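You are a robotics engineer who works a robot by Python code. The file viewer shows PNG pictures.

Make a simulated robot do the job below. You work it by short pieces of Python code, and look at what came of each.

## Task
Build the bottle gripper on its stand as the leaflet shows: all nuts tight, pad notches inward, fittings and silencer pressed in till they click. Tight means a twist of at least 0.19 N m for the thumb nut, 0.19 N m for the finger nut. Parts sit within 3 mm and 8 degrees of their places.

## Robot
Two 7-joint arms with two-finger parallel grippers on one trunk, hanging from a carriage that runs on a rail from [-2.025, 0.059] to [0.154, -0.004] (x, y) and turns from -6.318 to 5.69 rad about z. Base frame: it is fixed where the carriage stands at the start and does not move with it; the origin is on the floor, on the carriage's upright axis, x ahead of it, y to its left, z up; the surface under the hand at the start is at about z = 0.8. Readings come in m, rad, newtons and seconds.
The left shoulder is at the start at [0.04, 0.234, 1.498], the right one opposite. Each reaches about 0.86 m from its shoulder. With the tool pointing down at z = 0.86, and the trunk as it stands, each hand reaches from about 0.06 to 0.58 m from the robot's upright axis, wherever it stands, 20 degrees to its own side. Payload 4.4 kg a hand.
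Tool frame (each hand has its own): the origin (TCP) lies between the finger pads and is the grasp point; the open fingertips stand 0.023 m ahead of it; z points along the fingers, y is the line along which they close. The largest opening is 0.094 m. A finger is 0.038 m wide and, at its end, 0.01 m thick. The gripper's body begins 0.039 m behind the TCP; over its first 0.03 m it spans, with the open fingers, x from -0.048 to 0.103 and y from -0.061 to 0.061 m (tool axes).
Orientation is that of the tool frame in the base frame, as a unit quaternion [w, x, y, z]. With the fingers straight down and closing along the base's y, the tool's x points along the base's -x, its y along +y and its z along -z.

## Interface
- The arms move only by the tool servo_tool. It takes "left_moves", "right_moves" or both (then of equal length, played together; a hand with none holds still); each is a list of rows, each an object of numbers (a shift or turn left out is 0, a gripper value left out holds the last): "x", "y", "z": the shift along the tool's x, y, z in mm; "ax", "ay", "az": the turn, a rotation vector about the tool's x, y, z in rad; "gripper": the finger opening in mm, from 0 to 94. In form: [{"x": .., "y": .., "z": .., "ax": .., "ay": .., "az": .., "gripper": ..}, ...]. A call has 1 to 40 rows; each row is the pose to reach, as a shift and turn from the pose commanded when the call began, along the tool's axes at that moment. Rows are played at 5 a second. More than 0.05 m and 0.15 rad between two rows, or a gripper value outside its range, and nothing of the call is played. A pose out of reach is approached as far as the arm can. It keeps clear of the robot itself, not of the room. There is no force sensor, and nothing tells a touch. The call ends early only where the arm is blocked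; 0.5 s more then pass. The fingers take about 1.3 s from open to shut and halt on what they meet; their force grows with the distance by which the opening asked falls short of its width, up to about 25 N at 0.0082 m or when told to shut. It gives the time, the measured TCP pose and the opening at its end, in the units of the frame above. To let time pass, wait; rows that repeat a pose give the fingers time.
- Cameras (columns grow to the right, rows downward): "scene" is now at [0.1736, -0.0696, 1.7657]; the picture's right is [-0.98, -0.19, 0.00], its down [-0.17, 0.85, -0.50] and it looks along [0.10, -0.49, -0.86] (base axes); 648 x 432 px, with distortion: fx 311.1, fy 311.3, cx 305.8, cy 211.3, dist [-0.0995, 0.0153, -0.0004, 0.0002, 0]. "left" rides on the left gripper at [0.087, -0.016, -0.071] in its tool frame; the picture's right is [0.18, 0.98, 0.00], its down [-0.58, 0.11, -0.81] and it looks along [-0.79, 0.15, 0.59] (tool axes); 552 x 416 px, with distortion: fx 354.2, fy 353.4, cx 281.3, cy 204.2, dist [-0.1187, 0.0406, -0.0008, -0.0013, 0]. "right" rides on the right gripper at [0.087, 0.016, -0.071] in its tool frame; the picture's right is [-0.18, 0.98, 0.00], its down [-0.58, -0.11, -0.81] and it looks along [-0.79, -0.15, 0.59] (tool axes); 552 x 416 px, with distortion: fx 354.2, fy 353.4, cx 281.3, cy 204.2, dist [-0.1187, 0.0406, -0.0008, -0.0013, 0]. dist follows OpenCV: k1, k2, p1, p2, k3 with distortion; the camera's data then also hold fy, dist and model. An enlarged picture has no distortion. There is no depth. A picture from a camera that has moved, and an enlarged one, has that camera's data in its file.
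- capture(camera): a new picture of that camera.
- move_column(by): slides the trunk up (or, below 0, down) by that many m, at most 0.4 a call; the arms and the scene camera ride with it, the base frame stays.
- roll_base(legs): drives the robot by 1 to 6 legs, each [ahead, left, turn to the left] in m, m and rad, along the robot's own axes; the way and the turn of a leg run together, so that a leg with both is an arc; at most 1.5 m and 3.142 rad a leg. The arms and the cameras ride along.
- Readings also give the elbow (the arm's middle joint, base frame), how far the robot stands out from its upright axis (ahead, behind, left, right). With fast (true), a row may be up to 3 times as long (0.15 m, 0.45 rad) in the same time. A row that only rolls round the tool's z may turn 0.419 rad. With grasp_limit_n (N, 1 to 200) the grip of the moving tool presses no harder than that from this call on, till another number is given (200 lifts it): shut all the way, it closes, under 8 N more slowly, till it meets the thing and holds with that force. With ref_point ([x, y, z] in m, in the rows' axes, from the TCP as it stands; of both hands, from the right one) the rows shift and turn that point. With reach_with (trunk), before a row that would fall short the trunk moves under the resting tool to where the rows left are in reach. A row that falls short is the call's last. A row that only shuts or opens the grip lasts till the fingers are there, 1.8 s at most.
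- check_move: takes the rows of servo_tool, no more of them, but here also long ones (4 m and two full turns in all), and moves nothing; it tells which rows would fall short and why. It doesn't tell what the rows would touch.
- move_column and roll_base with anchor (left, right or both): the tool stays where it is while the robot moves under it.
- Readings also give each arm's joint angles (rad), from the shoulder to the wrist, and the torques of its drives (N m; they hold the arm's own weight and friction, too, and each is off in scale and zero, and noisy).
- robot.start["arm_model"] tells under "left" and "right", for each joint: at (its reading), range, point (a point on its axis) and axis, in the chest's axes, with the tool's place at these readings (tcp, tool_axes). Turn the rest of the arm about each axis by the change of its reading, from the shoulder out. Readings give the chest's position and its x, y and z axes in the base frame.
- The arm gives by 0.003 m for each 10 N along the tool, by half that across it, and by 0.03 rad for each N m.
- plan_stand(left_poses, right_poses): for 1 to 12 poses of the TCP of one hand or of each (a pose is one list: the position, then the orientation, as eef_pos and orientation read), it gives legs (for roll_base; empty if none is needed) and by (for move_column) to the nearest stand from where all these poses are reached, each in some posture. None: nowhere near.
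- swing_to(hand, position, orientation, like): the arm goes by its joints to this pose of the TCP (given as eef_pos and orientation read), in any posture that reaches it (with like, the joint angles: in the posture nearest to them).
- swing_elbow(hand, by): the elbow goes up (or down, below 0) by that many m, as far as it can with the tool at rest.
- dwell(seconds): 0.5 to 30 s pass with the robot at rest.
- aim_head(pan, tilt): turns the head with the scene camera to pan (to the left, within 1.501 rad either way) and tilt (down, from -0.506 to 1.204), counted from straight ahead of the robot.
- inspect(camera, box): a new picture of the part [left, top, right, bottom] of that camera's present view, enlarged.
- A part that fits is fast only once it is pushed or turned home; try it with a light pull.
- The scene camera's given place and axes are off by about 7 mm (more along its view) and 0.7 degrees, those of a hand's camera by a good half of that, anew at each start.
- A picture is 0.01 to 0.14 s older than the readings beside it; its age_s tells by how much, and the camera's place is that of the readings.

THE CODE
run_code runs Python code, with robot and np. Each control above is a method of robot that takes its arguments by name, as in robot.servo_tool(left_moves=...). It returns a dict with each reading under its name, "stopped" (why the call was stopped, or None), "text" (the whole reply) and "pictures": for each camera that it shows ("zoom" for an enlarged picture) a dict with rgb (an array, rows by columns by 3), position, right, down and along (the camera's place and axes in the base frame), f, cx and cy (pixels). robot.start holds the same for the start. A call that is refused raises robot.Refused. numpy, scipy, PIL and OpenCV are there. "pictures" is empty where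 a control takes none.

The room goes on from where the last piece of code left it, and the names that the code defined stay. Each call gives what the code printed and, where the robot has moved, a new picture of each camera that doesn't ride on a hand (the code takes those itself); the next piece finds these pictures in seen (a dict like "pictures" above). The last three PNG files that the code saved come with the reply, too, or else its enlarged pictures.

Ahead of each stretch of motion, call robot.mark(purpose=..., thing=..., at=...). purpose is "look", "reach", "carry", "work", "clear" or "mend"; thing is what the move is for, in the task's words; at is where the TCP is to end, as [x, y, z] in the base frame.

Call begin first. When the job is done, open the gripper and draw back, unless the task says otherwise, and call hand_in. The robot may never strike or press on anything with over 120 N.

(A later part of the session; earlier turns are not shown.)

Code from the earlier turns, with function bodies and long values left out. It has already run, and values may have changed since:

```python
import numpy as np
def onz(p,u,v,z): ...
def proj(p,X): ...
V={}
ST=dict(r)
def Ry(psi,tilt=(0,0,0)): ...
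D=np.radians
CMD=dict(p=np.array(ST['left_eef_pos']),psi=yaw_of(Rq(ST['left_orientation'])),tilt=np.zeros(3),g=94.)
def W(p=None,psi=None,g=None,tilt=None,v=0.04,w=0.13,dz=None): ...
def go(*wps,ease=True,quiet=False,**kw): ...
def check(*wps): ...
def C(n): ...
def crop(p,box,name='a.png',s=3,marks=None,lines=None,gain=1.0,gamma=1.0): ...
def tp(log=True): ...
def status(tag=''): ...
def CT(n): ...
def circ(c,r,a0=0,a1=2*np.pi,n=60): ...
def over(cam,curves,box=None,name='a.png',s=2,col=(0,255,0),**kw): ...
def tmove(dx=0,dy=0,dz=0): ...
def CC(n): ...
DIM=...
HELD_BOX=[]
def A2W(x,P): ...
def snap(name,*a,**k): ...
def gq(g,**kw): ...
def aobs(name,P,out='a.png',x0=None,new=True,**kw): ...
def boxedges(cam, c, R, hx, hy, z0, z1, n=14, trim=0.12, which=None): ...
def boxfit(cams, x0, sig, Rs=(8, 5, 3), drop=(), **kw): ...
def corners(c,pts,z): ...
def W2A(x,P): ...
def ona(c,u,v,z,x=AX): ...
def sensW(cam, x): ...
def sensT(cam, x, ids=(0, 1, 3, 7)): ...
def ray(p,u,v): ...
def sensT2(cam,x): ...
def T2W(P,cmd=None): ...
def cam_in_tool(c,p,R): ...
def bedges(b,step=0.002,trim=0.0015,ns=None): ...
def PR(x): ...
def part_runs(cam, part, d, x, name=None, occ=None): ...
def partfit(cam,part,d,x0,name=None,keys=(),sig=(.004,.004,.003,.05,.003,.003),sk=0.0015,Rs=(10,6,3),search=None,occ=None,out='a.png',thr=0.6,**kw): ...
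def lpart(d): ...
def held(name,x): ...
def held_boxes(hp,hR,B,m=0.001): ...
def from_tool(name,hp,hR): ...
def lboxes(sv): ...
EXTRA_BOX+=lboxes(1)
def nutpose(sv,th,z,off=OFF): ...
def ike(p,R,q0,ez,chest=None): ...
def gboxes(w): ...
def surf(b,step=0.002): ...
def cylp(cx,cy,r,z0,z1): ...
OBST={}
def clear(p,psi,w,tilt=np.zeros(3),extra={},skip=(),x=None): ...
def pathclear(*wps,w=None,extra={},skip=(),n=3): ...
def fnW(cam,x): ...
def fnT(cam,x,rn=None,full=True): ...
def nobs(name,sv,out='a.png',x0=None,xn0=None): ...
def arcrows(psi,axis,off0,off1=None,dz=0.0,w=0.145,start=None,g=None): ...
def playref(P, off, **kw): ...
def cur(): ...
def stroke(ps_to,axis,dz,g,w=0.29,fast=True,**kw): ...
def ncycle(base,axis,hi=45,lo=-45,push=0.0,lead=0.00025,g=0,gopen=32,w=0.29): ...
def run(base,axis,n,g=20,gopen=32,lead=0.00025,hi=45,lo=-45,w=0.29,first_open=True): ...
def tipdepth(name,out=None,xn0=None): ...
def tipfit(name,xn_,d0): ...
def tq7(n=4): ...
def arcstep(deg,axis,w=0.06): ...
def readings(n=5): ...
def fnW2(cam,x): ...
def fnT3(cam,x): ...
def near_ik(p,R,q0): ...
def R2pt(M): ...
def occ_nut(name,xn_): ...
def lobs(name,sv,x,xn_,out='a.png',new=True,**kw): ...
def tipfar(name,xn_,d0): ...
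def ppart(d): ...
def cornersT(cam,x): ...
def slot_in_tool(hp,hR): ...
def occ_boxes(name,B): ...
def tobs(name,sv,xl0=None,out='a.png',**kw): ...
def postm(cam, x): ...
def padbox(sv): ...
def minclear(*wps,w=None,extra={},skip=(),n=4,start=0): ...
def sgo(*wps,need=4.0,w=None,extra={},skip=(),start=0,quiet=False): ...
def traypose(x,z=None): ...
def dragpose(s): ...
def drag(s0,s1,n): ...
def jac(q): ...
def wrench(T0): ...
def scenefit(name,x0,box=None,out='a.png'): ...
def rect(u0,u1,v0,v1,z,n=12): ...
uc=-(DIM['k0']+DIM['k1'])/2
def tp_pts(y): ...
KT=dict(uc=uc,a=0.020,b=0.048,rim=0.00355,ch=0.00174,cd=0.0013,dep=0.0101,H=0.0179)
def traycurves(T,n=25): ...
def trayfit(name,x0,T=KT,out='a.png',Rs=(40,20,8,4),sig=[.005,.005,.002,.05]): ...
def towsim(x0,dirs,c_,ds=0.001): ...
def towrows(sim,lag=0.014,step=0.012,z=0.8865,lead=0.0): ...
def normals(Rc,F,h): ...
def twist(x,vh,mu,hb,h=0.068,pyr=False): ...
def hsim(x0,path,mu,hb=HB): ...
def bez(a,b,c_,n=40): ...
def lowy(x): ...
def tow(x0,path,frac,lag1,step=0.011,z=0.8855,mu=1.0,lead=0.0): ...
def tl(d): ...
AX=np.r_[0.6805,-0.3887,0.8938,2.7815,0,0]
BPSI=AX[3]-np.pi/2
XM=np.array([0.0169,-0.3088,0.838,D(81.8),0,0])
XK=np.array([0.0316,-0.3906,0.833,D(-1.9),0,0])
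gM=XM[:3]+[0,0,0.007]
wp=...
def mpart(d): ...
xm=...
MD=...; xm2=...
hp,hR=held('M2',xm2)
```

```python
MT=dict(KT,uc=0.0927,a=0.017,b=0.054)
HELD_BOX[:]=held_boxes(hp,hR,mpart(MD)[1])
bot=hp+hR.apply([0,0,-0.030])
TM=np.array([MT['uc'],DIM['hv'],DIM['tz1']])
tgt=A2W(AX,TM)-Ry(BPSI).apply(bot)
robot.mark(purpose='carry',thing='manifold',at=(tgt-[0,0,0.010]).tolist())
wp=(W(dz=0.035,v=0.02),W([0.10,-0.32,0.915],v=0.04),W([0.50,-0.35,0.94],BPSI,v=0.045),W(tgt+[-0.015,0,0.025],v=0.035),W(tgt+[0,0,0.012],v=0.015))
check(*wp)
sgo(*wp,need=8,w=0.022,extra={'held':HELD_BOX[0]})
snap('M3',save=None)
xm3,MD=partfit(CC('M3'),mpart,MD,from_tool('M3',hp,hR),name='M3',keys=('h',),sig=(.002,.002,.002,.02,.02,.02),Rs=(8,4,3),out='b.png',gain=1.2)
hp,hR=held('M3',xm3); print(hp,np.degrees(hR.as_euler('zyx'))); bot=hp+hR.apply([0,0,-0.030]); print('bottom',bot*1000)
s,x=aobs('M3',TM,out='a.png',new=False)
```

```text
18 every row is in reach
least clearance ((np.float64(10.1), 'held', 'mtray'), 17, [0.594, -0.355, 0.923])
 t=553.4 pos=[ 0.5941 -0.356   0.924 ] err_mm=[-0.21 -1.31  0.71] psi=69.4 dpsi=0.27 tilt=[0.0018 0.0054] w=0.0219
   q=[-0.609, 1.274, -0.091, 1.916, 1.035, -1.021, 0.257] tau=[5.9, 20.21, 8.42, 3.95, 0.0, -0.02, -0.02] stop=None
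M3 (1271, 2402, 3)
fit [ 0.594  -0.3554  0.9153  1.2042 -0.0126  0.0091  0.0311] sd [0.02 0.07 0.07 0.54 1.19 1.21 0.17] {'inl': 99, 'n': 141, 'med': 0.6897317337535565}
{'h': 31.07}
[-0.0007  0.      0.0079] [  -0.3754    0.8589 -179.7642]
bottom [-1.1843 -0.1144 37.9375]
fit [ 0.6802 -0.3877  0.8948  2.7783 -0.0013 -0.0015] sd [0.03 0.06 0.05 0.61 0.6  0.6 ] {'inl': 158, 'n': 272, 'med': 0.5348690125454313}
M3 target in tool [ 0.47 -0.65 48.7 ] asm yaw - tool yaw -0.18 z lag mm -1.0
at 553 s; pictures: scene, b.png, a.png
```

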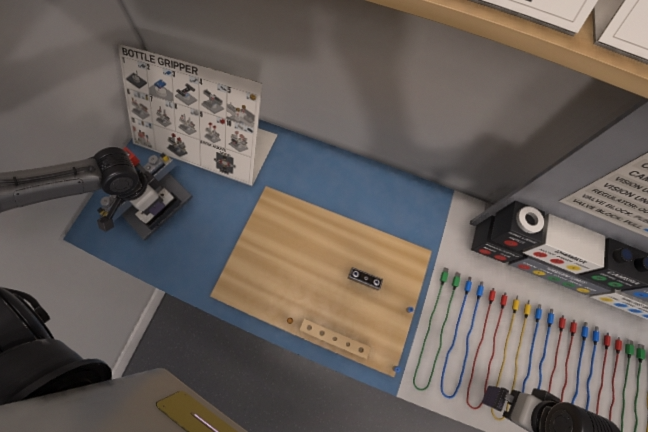

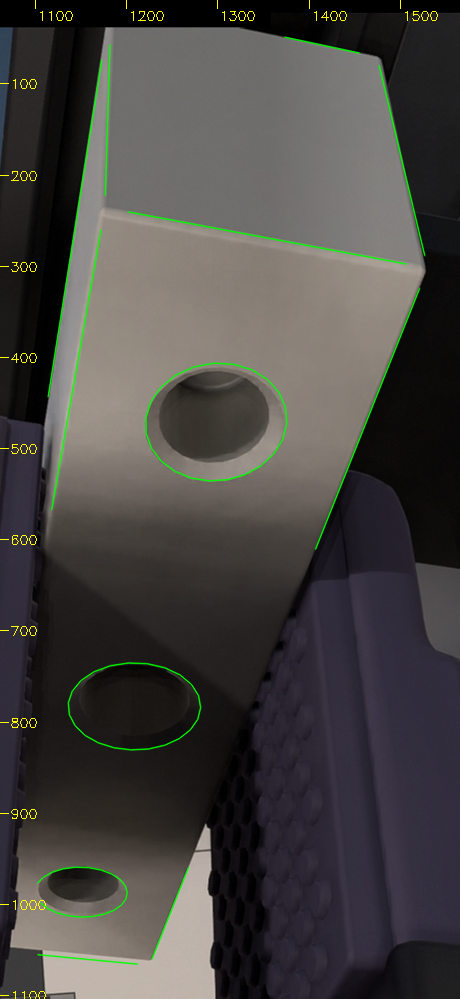

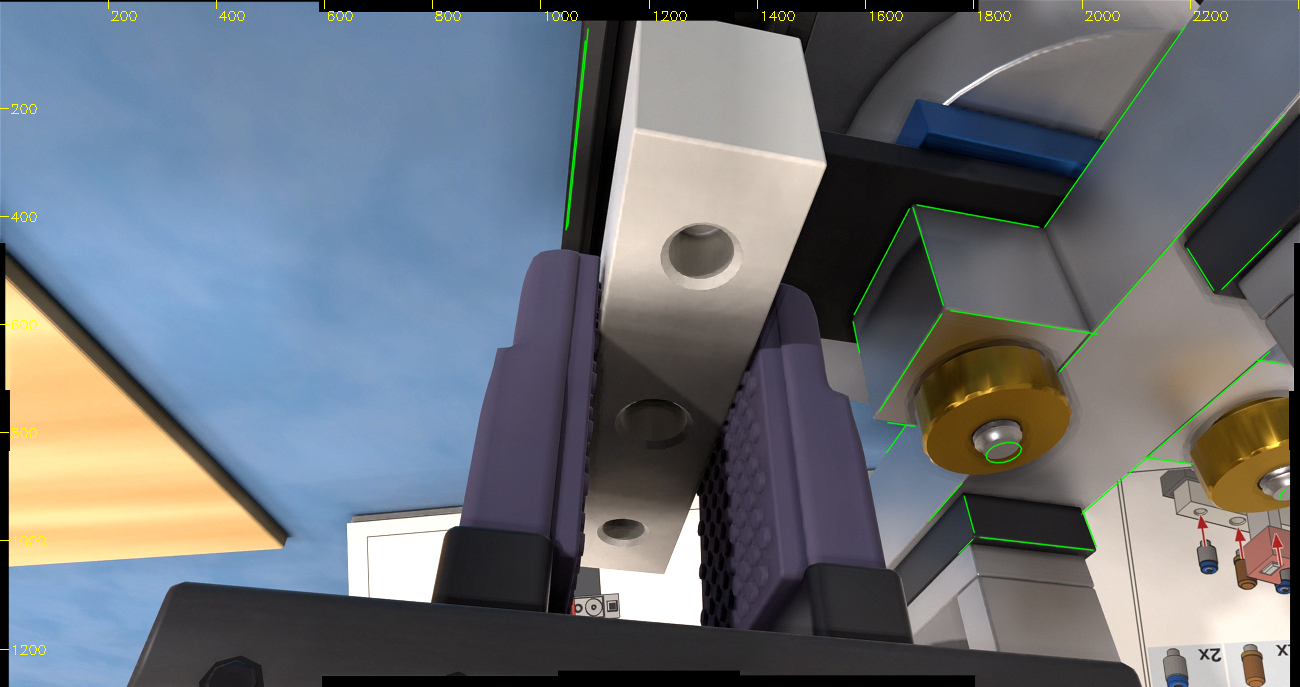

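```python
MD['h']=0.030
go(W(tmove(0.0012,-0.0005,0.008),v=0.005))
s,x=aobs('M4',TM,out='b.png',x0=x)
c=CC('M4')
over(c,[A2W(x,e) for e in traycurves(MT)],box=[950,0,1700,600],s=1.6,name='a.png',gain=2.2,gamma=0.8)
q=proj(robot.capture(camera='scene')['pictures']['scene'],A2W(AX,[TM]))[0]
snap('S7',[int(q[0]-32),int(q[1]-28),int(q[0]+32),int(q[1]+28)],6,'scene',save=None); h_,w_=V['S7']['rgb'].shape[:2]
crop('S7',[0,0,w_,h_],'c.png',2.5,gain=1.6);
```

```text
t=554.2 pos=[ 0.5933 -0.3547  0.9155] err_mm=[-0.93 -1.34  0.22] psi=69.4 dpsi=0.29 tilt=[0.0028 0.0054] w=0.0219
   q=[-0.579, 1.248, -0.119, 1.897, 1.016, -1.025, 0.246] tau=[4.9, 21.75, 8.9, 4.1, 0.03, -0.02, -0.01] stop=None
M4 (1271, 2402, 3)
fit [ 0.6802 -0.3871  0.8964  2.7787 -0.0015 -0.0008] sd [0.02 0.04 0.03 0.58 0.6  0.66] {'inl': 139, 'n': 249, 'med': 0.8817173970306271}
M4 target in tool [-0.26 -0.38 39.06] asm yaw - tool yaw -0.16 z lag mm -2.6
S7 (432, 643, 3)
at 554 s; pictures: scene, b.png, a.png, c.png
```

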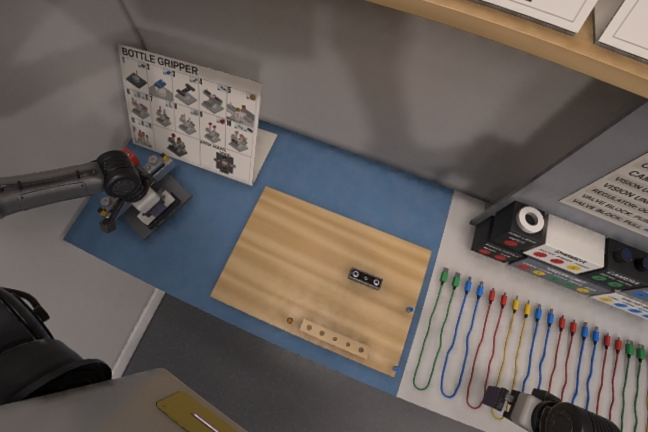

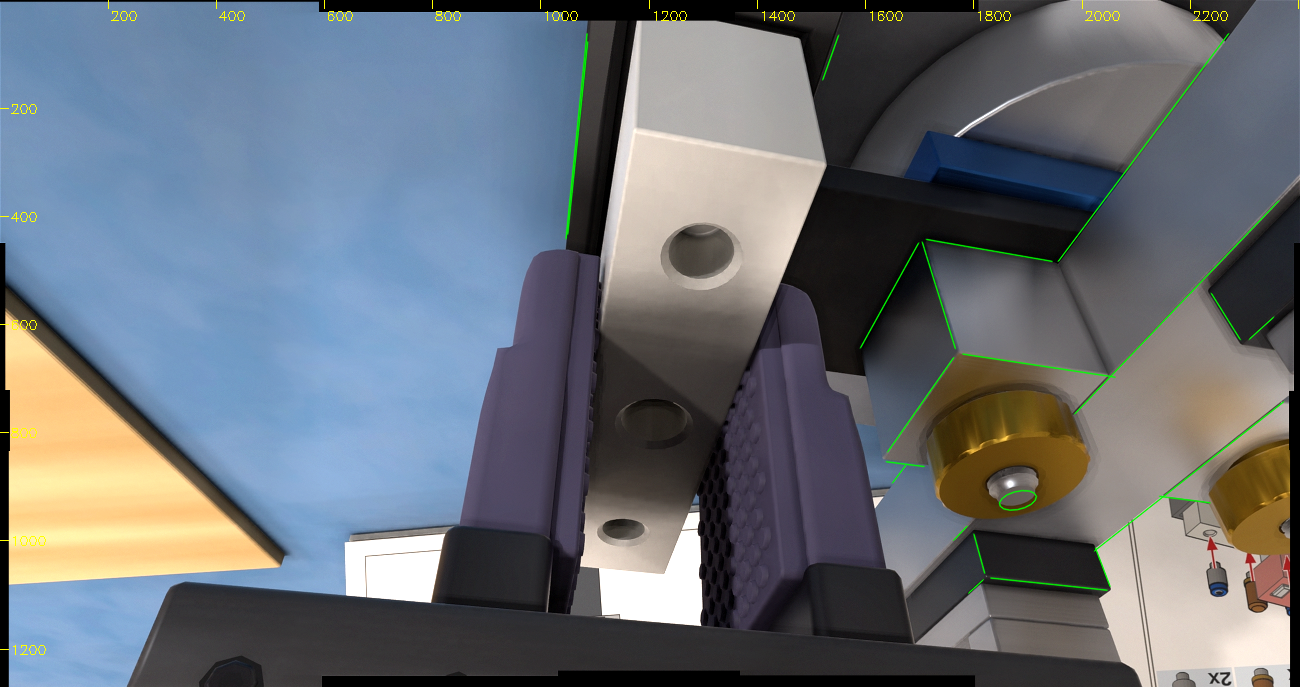

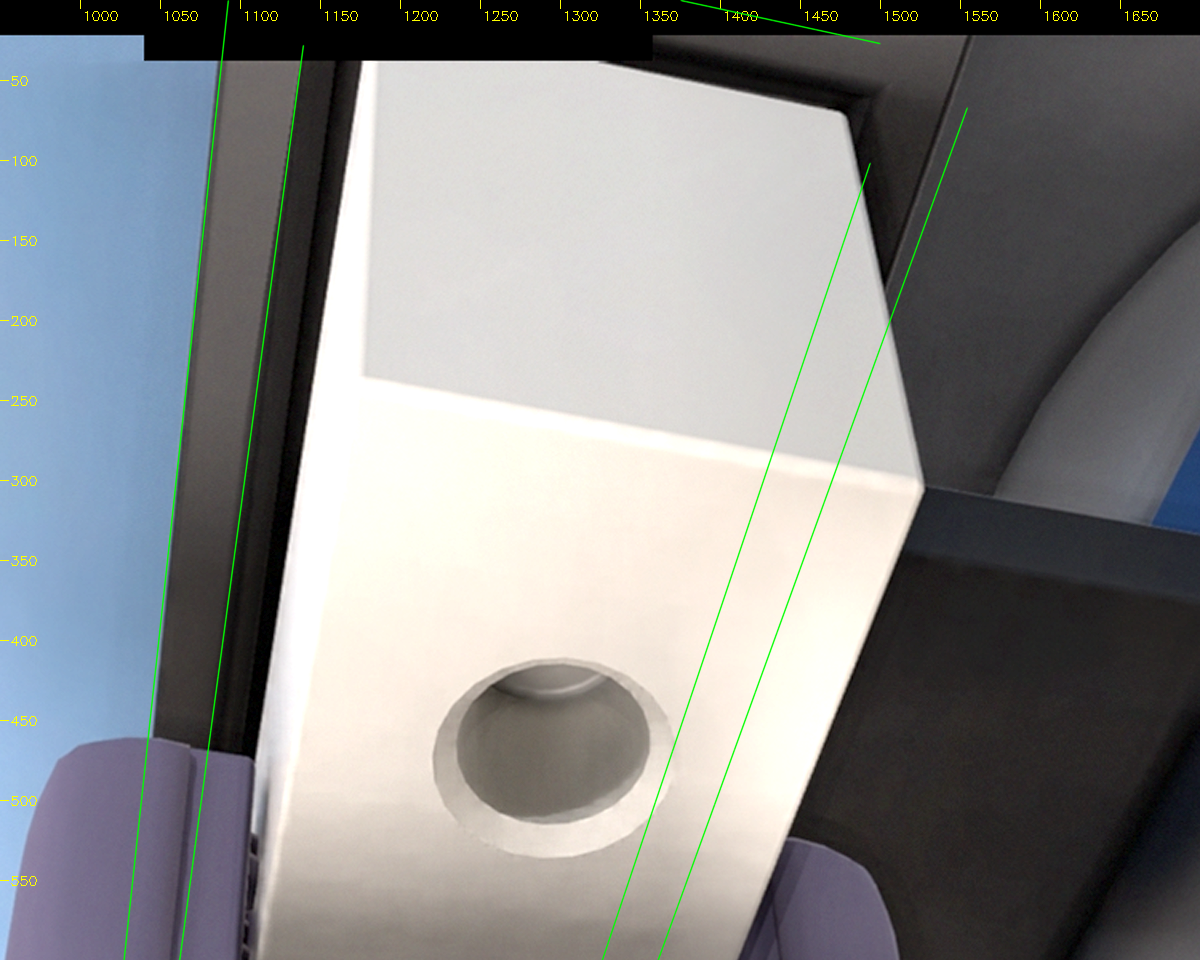

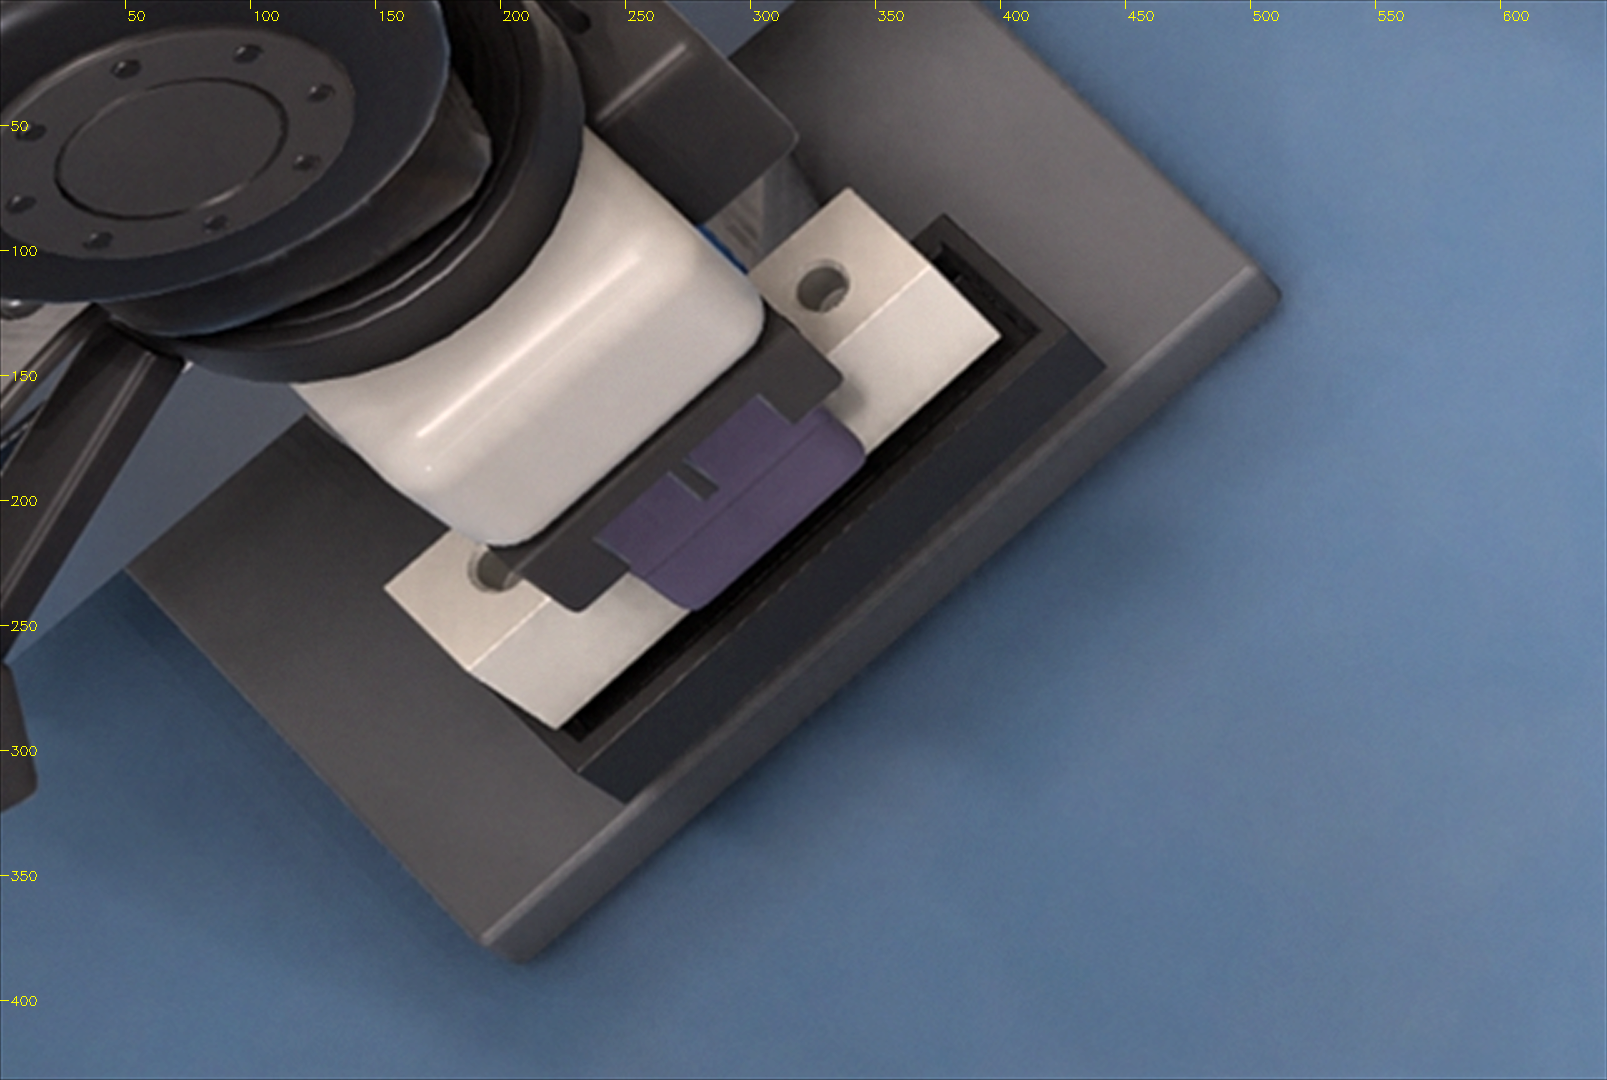

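```python
ct=CT('M4')
def ont(c,u,v,z):
    o,d=ray(c,u,v); return o+d*(z-o[2])/d[2]
for z in (0.0395,0.0405,0.0415):
    print(z,[ (ont(ct,u,v,z)*1000).round(1)[:2] for u,v in [(1497,58),(1555,25),(1502,180),(1088,40),(1047,450),(1138,50),(1080,460)]])
for z in (0.037,0.038): print('manifold corner',(ont(ct,1478,70,z)*1000).round(1))
print((ont(ct,1527,303,0.0072)*1000).round(1),(ont(ct,1176,236,0.0072)*1000).round(1))
crop(ct,[1380,15,1600,200],'a.png',5,gain=3,gamma=0.8);
```

```text
0.0395 [array([47.9, 12.5]), array([50.9, 15.9]), array([39.4, 16. ]), array([ 43.5, -17.3]), array([  7.1, -17. ]), array([ 43.5, -13.6]), array([  6.6, -13.9])]
0.0405 [array([47.5, 12.8]), array([50.5, 16.2]), array([38.9, 16.3]), array([ 43.1, -17.3]), array([  6.3, -17. ]), array([ 43.1, -13.5]), array([  5.8, -13.8])]
0.0415 [array([47.1, 13. ]), array([50.1, 16.4]), array([38.4, 16.6]), array([ 42.6, -17.3]), array([  5.6, -17. ]), array([ 42.6, -13.5]), array([  5. , -13.8])]
manifold corner [47.9 10.8 37. ]
manifold corner [47.5 11.  38. ]
[47.9 10.7  7.2] [ 48.1 -10.7   7.2]
at 554 s; pictures: a.png
```

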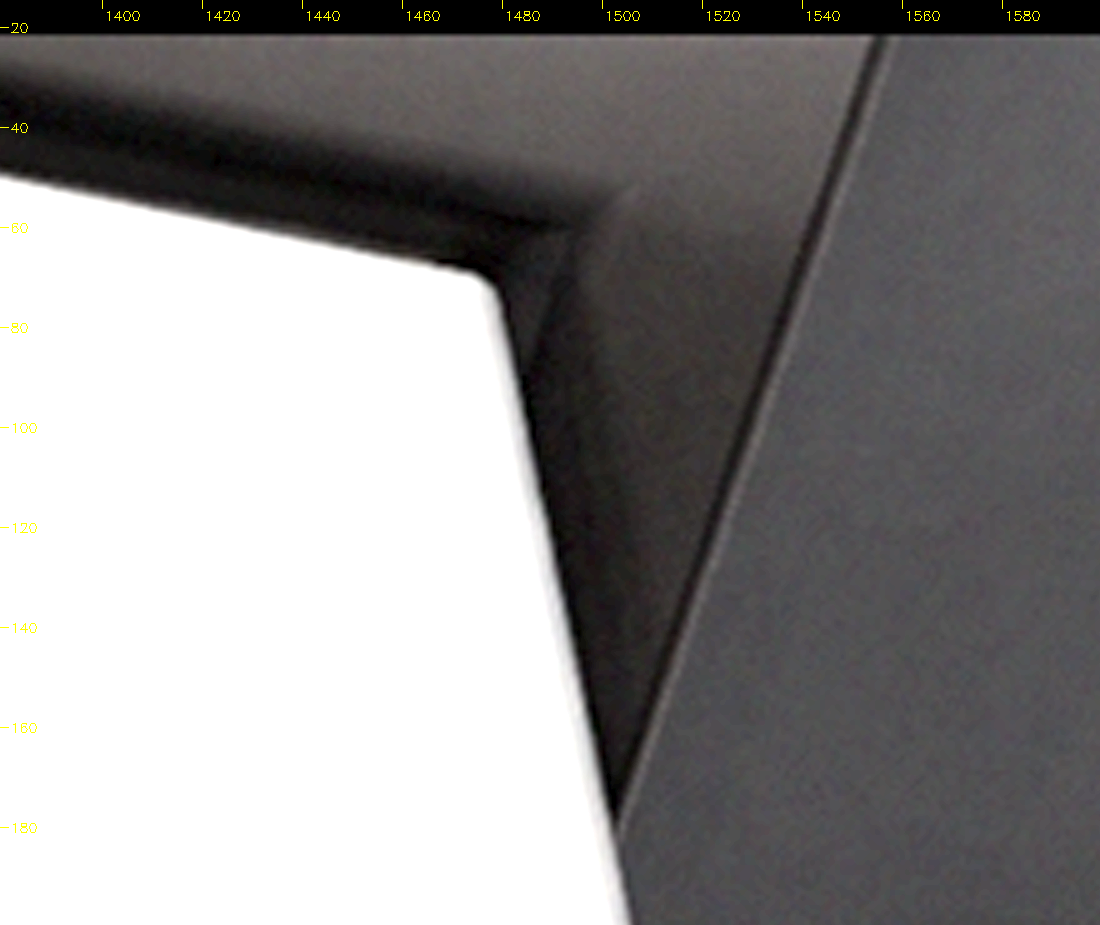

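```python
c=C('S7'); zr=0.8738
A=lambda u,v,z:(W2A(AX,onz(c,u,v,z))*1000).round(1)
print('tray outer',A(232,309,zr),A(423,134,zr),A(378,85,zr))
print('rim inner',A(232,296.5,zr),A(417,132.5,zr),A(377,96,zr))
print('man bottom',A(222.5,291.5,zr+0.0037),A(400.5,135,zr+0.0037))
print('man top',A(188,268,zr+0.0337),A(372,106,zr+0.0337),A(339,75,zr+0.0337),A(154,235,zr+0.0337))
print((ont(ct,1507,50,0.0417)*1000).round(1),(ont(ct,1492,62,0.043)*1000).round(1))
```

```text
tray outer [110.7 -52.4 -20. ] [108.6  52.5 -20. ] [ 75.8  54.6 -20. ]
rim inner [106.3 -49.  -20. ] [106.1  51.3 -20. ] [ 79.6  50.9 -20. ]
man bottom [103.9 -49.8 -16.3] [104.   45.7 -16.3]
man top [104.1 -49.5  13.7] [103.5  45.8  13.7] [82.1 45.8 13.7] [ 82.4 -49.8  13.7]
[47.7 13.6 41.7] [46.2 13.1 43. ]
at 554 s; pictures: none, as the robot has not moved
```

```python
go(W(tmove(-0.0028,-0.0002,0.0005),v=0.003),W(tmove(-0.0028,-0.0002,0.0075),v=0.0035))
snap('M5',save=None); ct=CT('M5')
crop(ct,[1000,15,1700,400],'a.png',1.8,gain=2.5,gamma=0.8)
snap('S8',[int(q[0]-32),int(q[1]-28),int(q[0]+32),int(q[1]+28)],6,'scene',save=None)
crop('S8',[100,40,480,360],'b.png',3,gain=1.8);
```

```text
t=555.4 pos=[ 0.5924 -0.3567  0.9078] err_mm=[-0.68 -0.75  0.07] psi=69.4 dpsi=0.33 tilt=[0.0021 0.0052] w=0.0219
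   q=[-0.545, 1.225, -0.143, 1.881, 1.004, -1.033, 0.234] tau=[5.6, 20.75, 8.09, 3.53, 0.03, -0.2, -0.07] stop=None
M5 (1271, 2402, 3)
S8 (432, 643, 3)
at 555 s; pictures: scene, a.png, b.png
```

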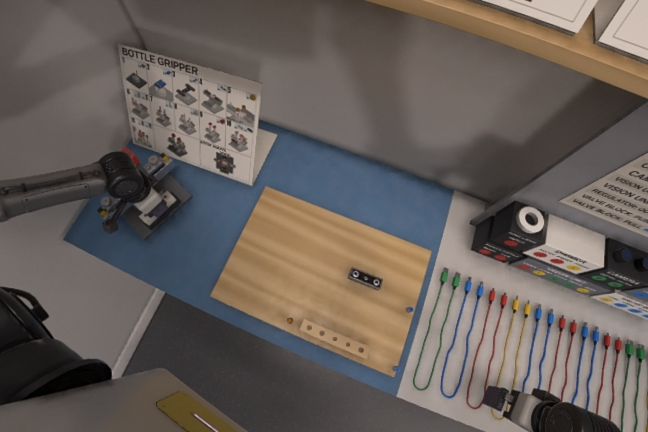

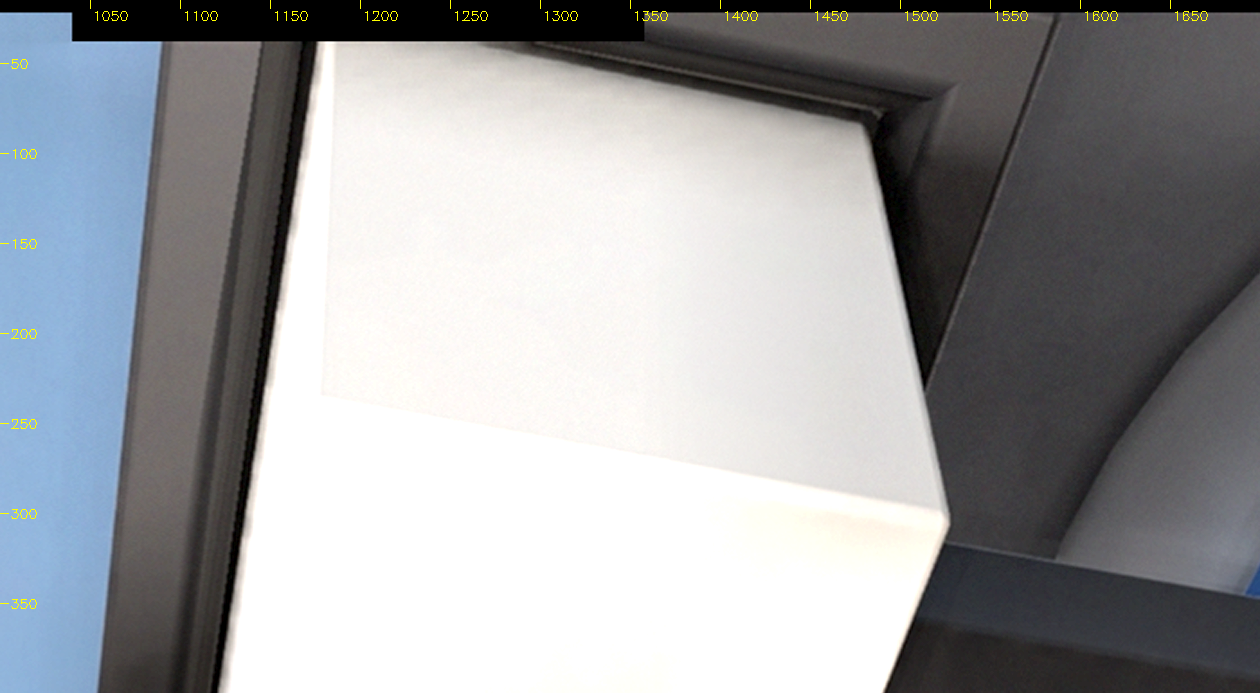

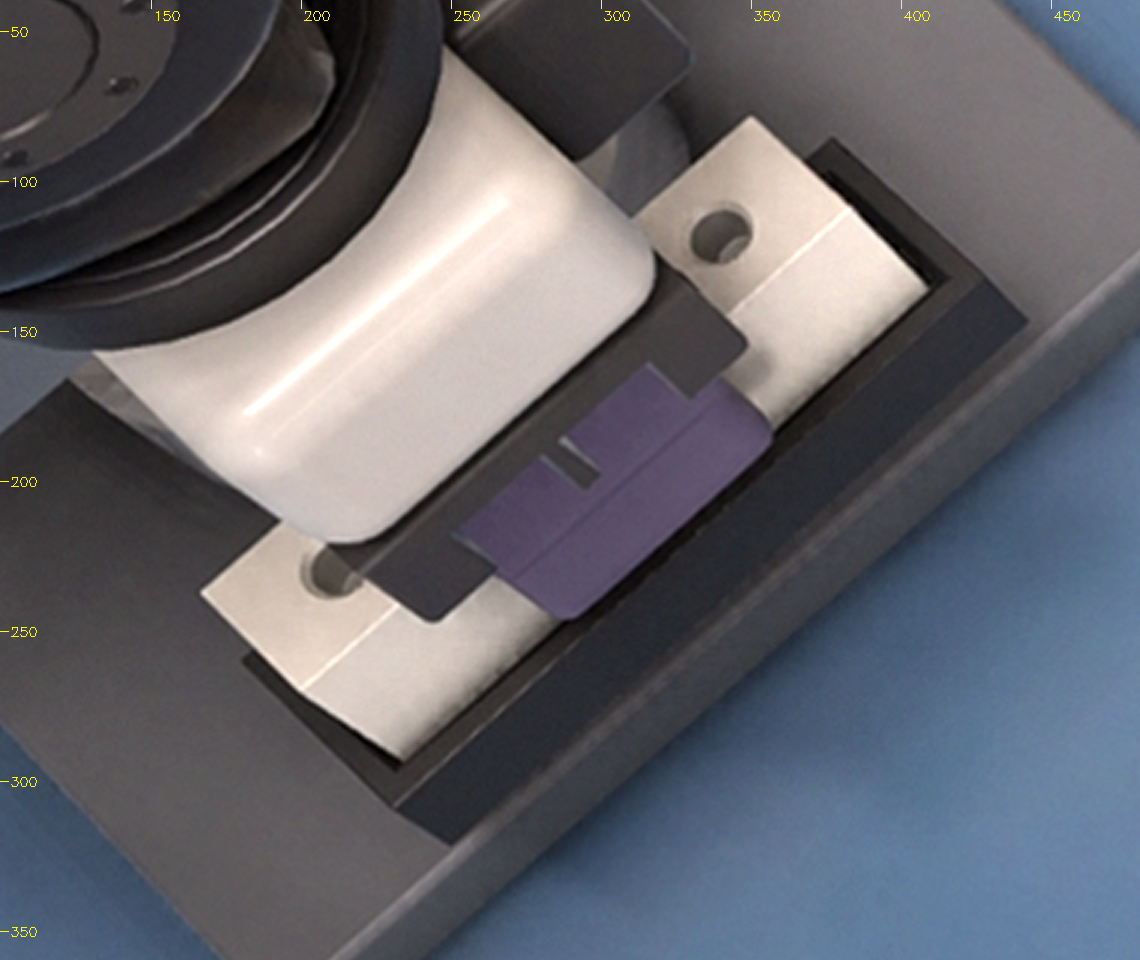

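```python
robot.mark(purpose='work',thing='manifold',at=(CMD['p']-[0,0,0.007]).tolist())
go(W(tmove(0,0,0.0105),v=0.0035))
snap('M6',save=None)
xm6,_=partfit(C('M6'),mpart,MD,np.r_[tp()[0]+tp()[1].apply(hp),BPSI,0,0],name='M6',sig=(.002,.002,.002,.02,.02,.02),Rs=(8,4,3),out='a.png',gain=1.2)
print(W2A(AX,xm6[:3]),xm6)
```

```text
t=556.6 pos=[ 0.593  -0.3575  0.9027] err_mm=[-0.03 -1.55  5.41] psi=69.4 dpsi=0.31 tilt=[0.0007 0.0056] w=0.0219
   q=[-0.522, 1.204, -0.162, 1.862, 0.991, -1.035, 0.223] tau=[4.99, 18.77, 6.87, 1.46, -0.31, 0.35, -0.16] stop=None
M6 (1271, 2402, 3)
fit [ 0.5927 -0.3586  0.8944  1.2117 -0.0058 -0.0005] sd [0.02 0.06 0.06 0.52 1.04 1.12] {'inl': 96, 'n': 142, 'med': 0.6406170740814354}
[0.0928 0.0028 0.0006] [ 0.5927 -0.3586  0.8944  1.2117 -0.0058 -0.0005]
at 557 s; pictures: scene, a.png
```

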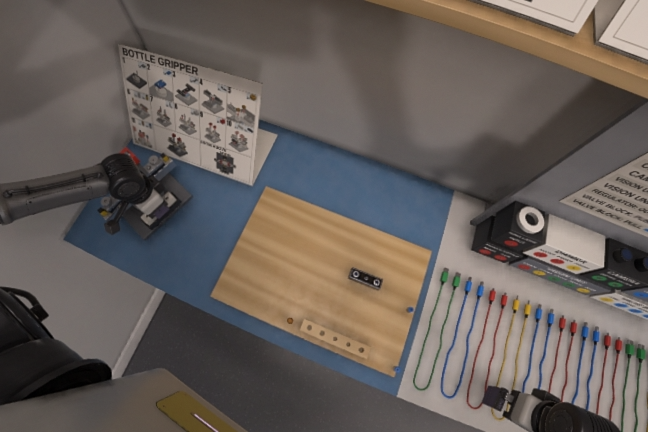

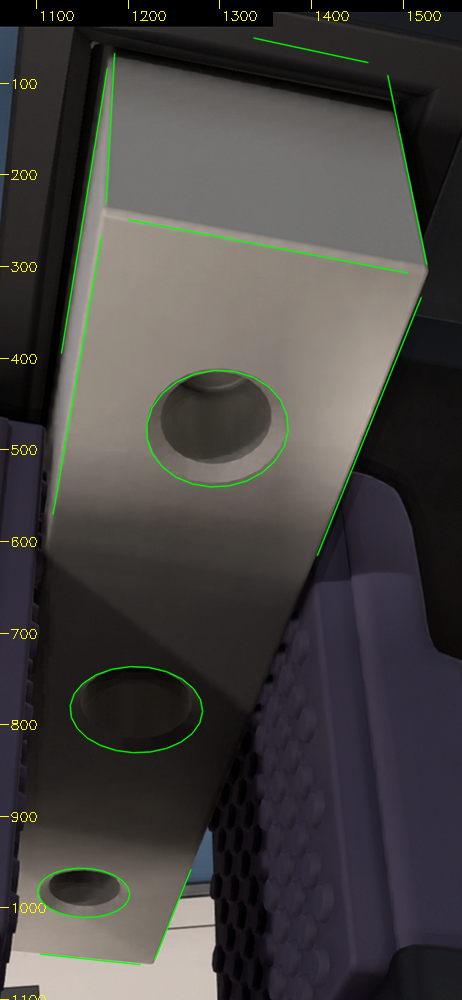

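```python
XMA=xm6.copy()
mb=((0.0817,0.1037),(-0.0465,0.0495),(-0.03,0.0))
OBST['manifold']=surf(mb); EXTRA_BOX.append(mb); HELD_BOX[:]=[]
robot.mark(purpose='clear',thing='manifold',at=np.r_[CMD['p'][:2],0.935].tolist())
go(W(np.r_[CMD['p'][:2],0.902],v=0.004),quiet=True)
gq(42)
sgo(W(np.r_[CMD['p'][:2],0.935],v=0.018),need=3,quiet=True)
gK=XK[:3]+[0,0,0.0105]
wp=(W([0.52,-0.355,0.945],v=0.04),W([0.25,-0.385,0.925],D(25),v=0.045),W(gK+[0.025,0,0.06],XK[3],v=0.045),W(gK+[0,0,0.038],v=0.025))
check(*wp)
robot.mark(purpose='reach',thing='camera block',at=gK.tolist())
sgo(*wp,need=12)
snap('K1',save=None)
def kpart(d):
    b=((-d['l'],d['l']),(-d['w'],d['w']),(-d['h'],0)); cs=bedges(b,step=0.003)
    return cs,[b],[]
KD=dict(l=0.042,w=0.014,h=0.024)
xk,KD=partfit(CC('K1'),kpart,KD,XK,name='K1',sig=(.004,.004,.004,.05,.005,.005),Rs=(14,8,4,3),search=((-.005,.005),(-.005,.005),(-.004,.003)),out='a.png',gain=1.6)
print(xk,held('K1',xk)[0],np.degrees(xk[3]))
scenefit('S9',AX,out='b.png')
```

```text
least clearance ((np.float64(9.3), 'tip+1', 'manifold'), 0, [0.593, -0.356, 0.906])
15 every row is in reach
least clearance ((np.float64(19.5), 'tip+1', 'manifold'), 0, [0.583, -0.356, 0.936])
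 t=562.6 pos=[ 0.0312 -0.3952  0.8831] err_mm=[-0.41 -4.6   1.56] psi=-1.9 dpsi=0.33 tilt=[0.0018 0.0006] w=0.0417
   q=[0.525, 0.094, -1.134, 1.449, 0.513, -1.604, -0.318] tau=[19.75, -6.66, 5.99, 8.88, 0.03, 0.0, -0.05] stop=None
K1 (1271, 2402, 3)
fit [ 0.0314 -0.3868  0.8315 -0.0369  0.0006  0.0013] sd [0.07 0.02 0.11 0.67 1.59 1.26] {'inl': 67, 'n': 73, 'med': 0.22521812228261898}
[ 0.0314 -0.3868  0.8314 -0.0369  0.0006  0.0013] [-0.0003 -0.0038  0.0501] -2.1129984664418187
S9 (922, 996, 3)
fit [ 0.6817 -0.3887  2.7824] sd [0.03 0.03 0.43] {'inl': 817, 'n': 953, 'med': 0.47410367250425955}
stand [ 0.6817 -0.3887] 159.4
at 563 s; pictures: scene, a.png, b.png
```

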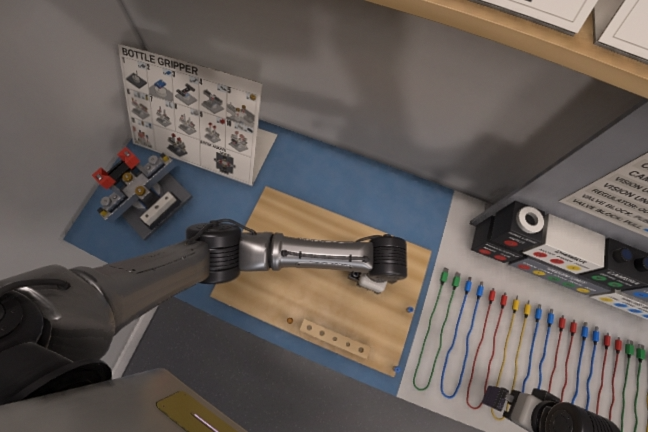

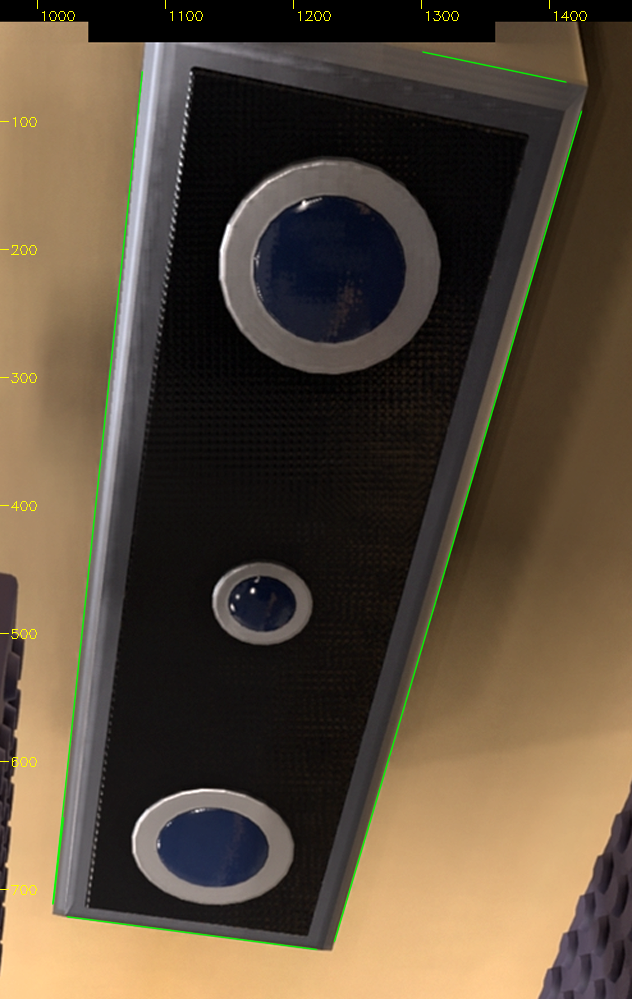

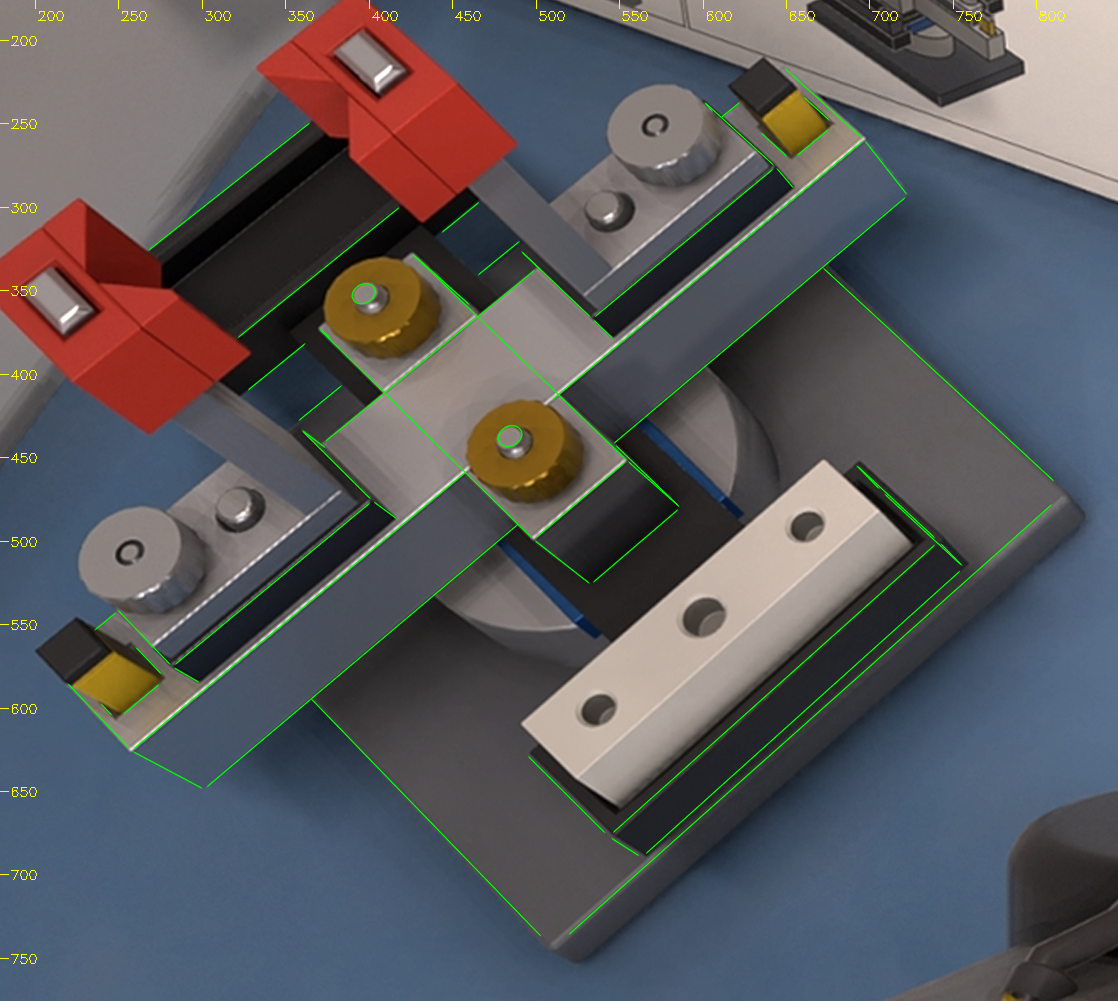

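```python
go(W(tmove(-0.0003,-0.0036,0.018),psi=xk[3],v=0.016),W(tmove(-0.0003,-0.0038,0.0395),v=0.014))
gq(0); status()
snap('K2',save=None)
xk2,KD=partfit(CC('K2'),kpart,KD,from_tool('K2',np.array([0,0,0.0105]),held('K1',xk)[1]),name='K2',keys=('h',),sig=(.004,.002,.004,.02,.02,.02),Rs=(14,8,4,3),search=((-.003,.003),(-.003,.003),(-.003,.003)),out='a.png',gain=1.5)
hp,hR=held('K2',xk2); print(hp,np.degrees(hR.as_euler('zyx')))
```

```text
t=563.8 pos=[ 0.0307 -0.3898  0.8451] err_mm=[-0.7  -2.98  3.08] psi=-2.1 dpsi=0.60 tilt=[-0.0009  0.0016] w=0.0417
   q=[0.497, 0.077, -1.155, 1.349, 0.485, -1.504, -0.339] tau=[18.6, -6.9, 5.13, 8.32, 0.0, 0.01, 0.02] stop=None
 t=564.8 pos=[ 0.0308 -0.3889  0.8442] err_mm=[-0.61 -2.13  2.2 ] psi=-2.1 dpsi=0.15 tilt=[-0.      0.0031] w=0.0272
   q=[0.499, 0.077, -1.155, 1.347, 0.487, -1.503, -0.346] tau=[19.76, -6.3, 5.47, 7.97, 0.04, 0.06, -0.09] stop=None
K2 (1271, 2402, 3)
Traceback (most recent call last):
  File "code84", line 15, in efit
    s=least_squares(lambda y:np.concatenate([rob(raw(y),cc_),pw*(y-x0)/sig]),x,x_scale=np.minimum(sig,0.001)); x=s.x
  File "code84", line 15, in <lambda>
    s=least_squares(lambda y:np.concatenate([rob(raw(y),cc_),pw*(y-x0)/sig]),x,x_scale=np.minimum(sig,0.001)); x=s.x
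                                                 ~~~^^^
  File "code84", line 14, in raw
    def raw(y): return np.concatenate([(((proj(cam,np.vstack(model(cam,y)))-e)*nr).sum(1))[ok] for cam,(e,nr,ok) in zip(cams,data)])
                                                             ~~~~~^^^^^^^
  File "code128", line 32, in model
    cs=part(dict(d,**dict(zip(keys,y[6:]))))[0]; R=PR(y); return [R.apply(cs[i][g])+y[:3] for i,g in runs]
                                                                          ~~~~~^^^
IndexError: index 7 is out of bounds for axis 0 with size 7
at 565 s; pictures: scene, 3877_zoom.png, 3878_zoom.png, 3879_zoom.png
```

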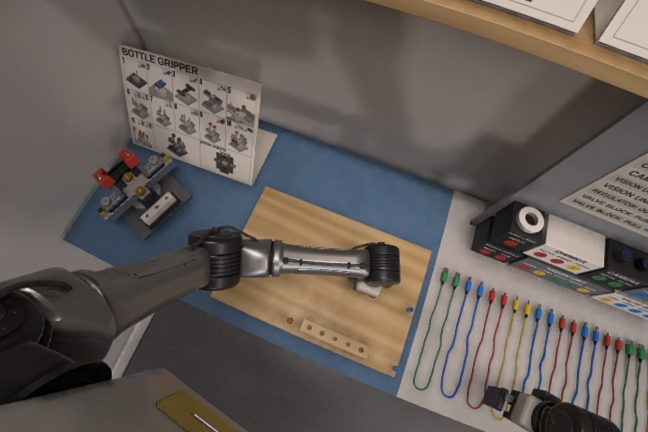

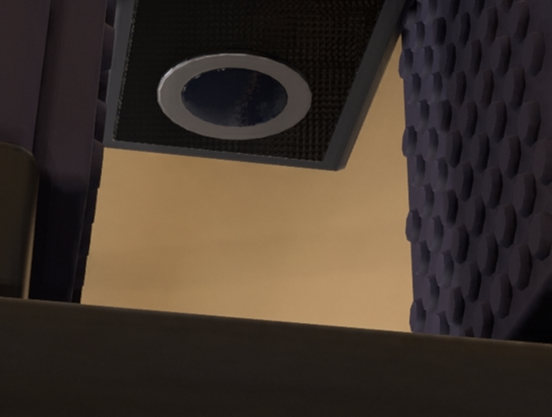

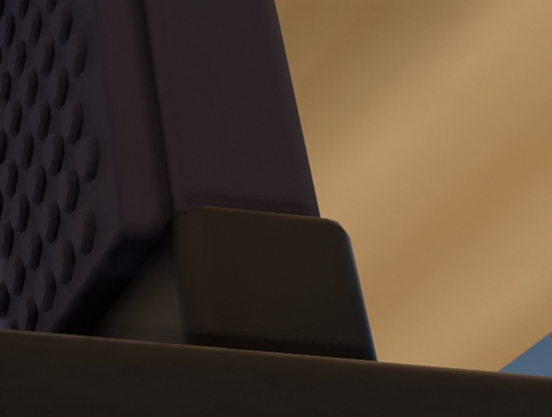

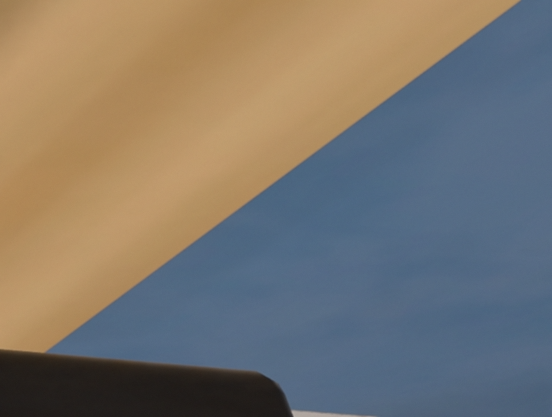

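```python
def kpart(d):
    b=((-d['l'],d['l']),(-d['w'],d['w']),(-d['h'],0)); cs=bedges(b,ns=(28,12,10))
    return cs,[b],[]
xk2,KD=partfit(CC('K2'),kpart,KD,from_tool('K2',np.array([0,0,0.0105]),held('K1',xk)[1]),name='K2',keys=('h',),sig=(.004,.002,.004,.02,.02,.02),Rs=(14,8,4,3),search=((-.003,.003),(-.003,.003),(-.003,.003)),out='a.png',gain=1.5)
hp,hR=held('K2',xk2); print(hp,np.degrees(hR.as_euler('zyx')))
```

```text
fit [ 0.0314 -0.3866  0.8304 -0.0392 -0.002   0.0025  0.0238] sd [0.05 0.03 0.06 0.73 1.51 0.79 0.08] {'inl': 78, 'n': 84, 'med': 0.21282925977238093}
{'h': 23.78}
[-0.0001 -0.0002  0.0116] [ -0.1339   0.1388 179.8809]
at 565 s; pictures: a.png
```

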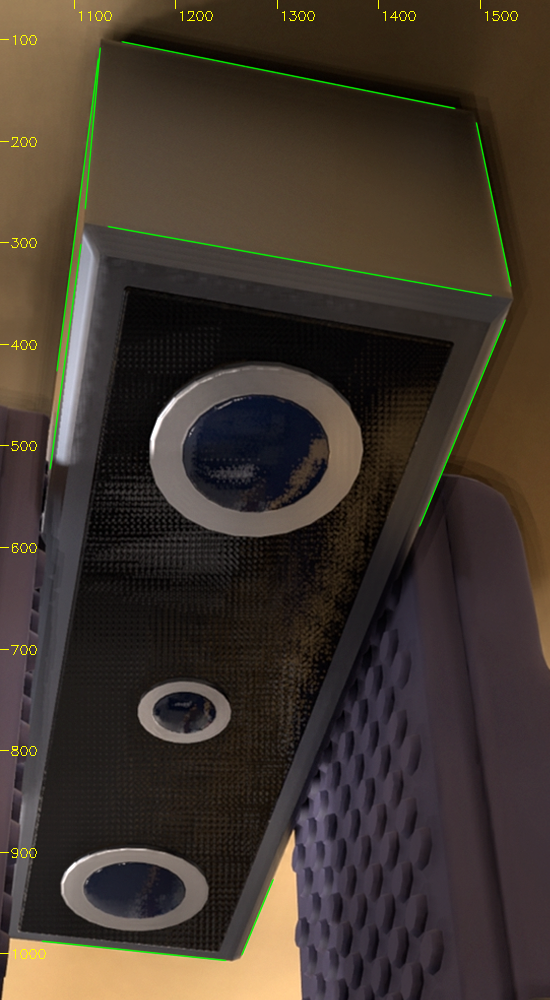

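```python
HELD_BOX[:]=held_boxes(hp,hR,kpart(KD)[1])
bot=hp+hR.apply([0,0,-KD['h']])
TK=np.array([uc,DIM['hv'],DIM['tz1']])
tgt=A2W(AX,TK)-Ry(BPSI).apply(bot)
robot.mark(purpose='carry',thing='camera block',at=(tgt-[0,0,0.010]).tolist())
wp=(W(dz=0.03,v=0.02),W([0.12,-0.40,0.92],v=0.04),W([0.40,-0.42,1.01],D(45),v=0.045),W([0.58,-0.41,1.062],BPSI,v=0.045),W(np.r_[tgt[:2]+[-0.02,0.005],1.062],v=0.04),W(np.r_[tgt[:2],1.03],v=0.03),W(tgt+[0,0,0.04],v=0.035),W(tgt+[0,0,0.014],v=0.018))
check(*wp)
print(minclear(*wp[:-1],w=0.028,extra={'held':HELD_BOX[0]}))
sgo(*wp,need=10,w=0.028,extra={'held':HELD_BOX[0]})
print(ST['left_elbow'])
snap('K3',save=None)
xk3,_=partfit(CC('K3'),kpart,KD,from_tool('K3',hp,hR),name='K3',sig=(.002,.002,.002,.02,.02,.02),Rs=(6,4,3),out='b.png',gain=1.5)
hp,hR=held('K3',xk3); print(hp,np.degrees(hR.as_euler('zyx'))); bot=hp+hR.apply([0,0,-KD['h']]); print('bottom',bot*1000)
s,x=aobs('K3',TK,out='a.png',new=False)
```

```text
26 every row is in reach
((np.float64(20.7), 'held', 'tenon+1'), 16, [0.648, -0.413, 1.062])
least clearance ((np.float64(12.8), 'held', 'ktray'), 25, [0.77, -0.422, 0.923])
 t=570.4 pos=[ 0.769  -0.4202  0.9214] err_mm=[-1.22  1.31 -1.65] psi=69.4 dpsi=0.40 tilt=[0.0051 0.0024] w=0.0272
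   q=[-0.349, 1.086, 0.127, 1.3, 1.18, -1.225, -0.475] tau=[6.27, 27.59, 9.48, 2.9, -0.05, 0.08, -0.03] stop=None
[0.7045, -0.1251, 1.2059]
K3 (1271, 2402, 3)
fit [ 0.77   -0.4216  0.9114  1.2086 -0.0029  0.0016] sd [0.03 0.04 0.05 0.73 0.75 1.29] {'inl': 79, 'n': 84, 'med': 0.22573772181852417}
[-0.0002 -0.0002  0.0116] [  -0.1236    0.1867 -179.9733]
bottom [-0.2634 -0.2039 35.3971]
fit [ 0.6822 -0.3885  0.8952  2.7764 -0.002  -0.0001] sd [0.04 0.03 0.05 0.26 0.52 0.52] {'inl': 219, 'n': 320, 'med': 0.47441644440072805}
K3 target in tool [ 0.17  1.38 47.88] asm yaw - tool yaw -0.29 z lag mm -1.4
at 570 s; pictures: scene, b.png, a.png
```

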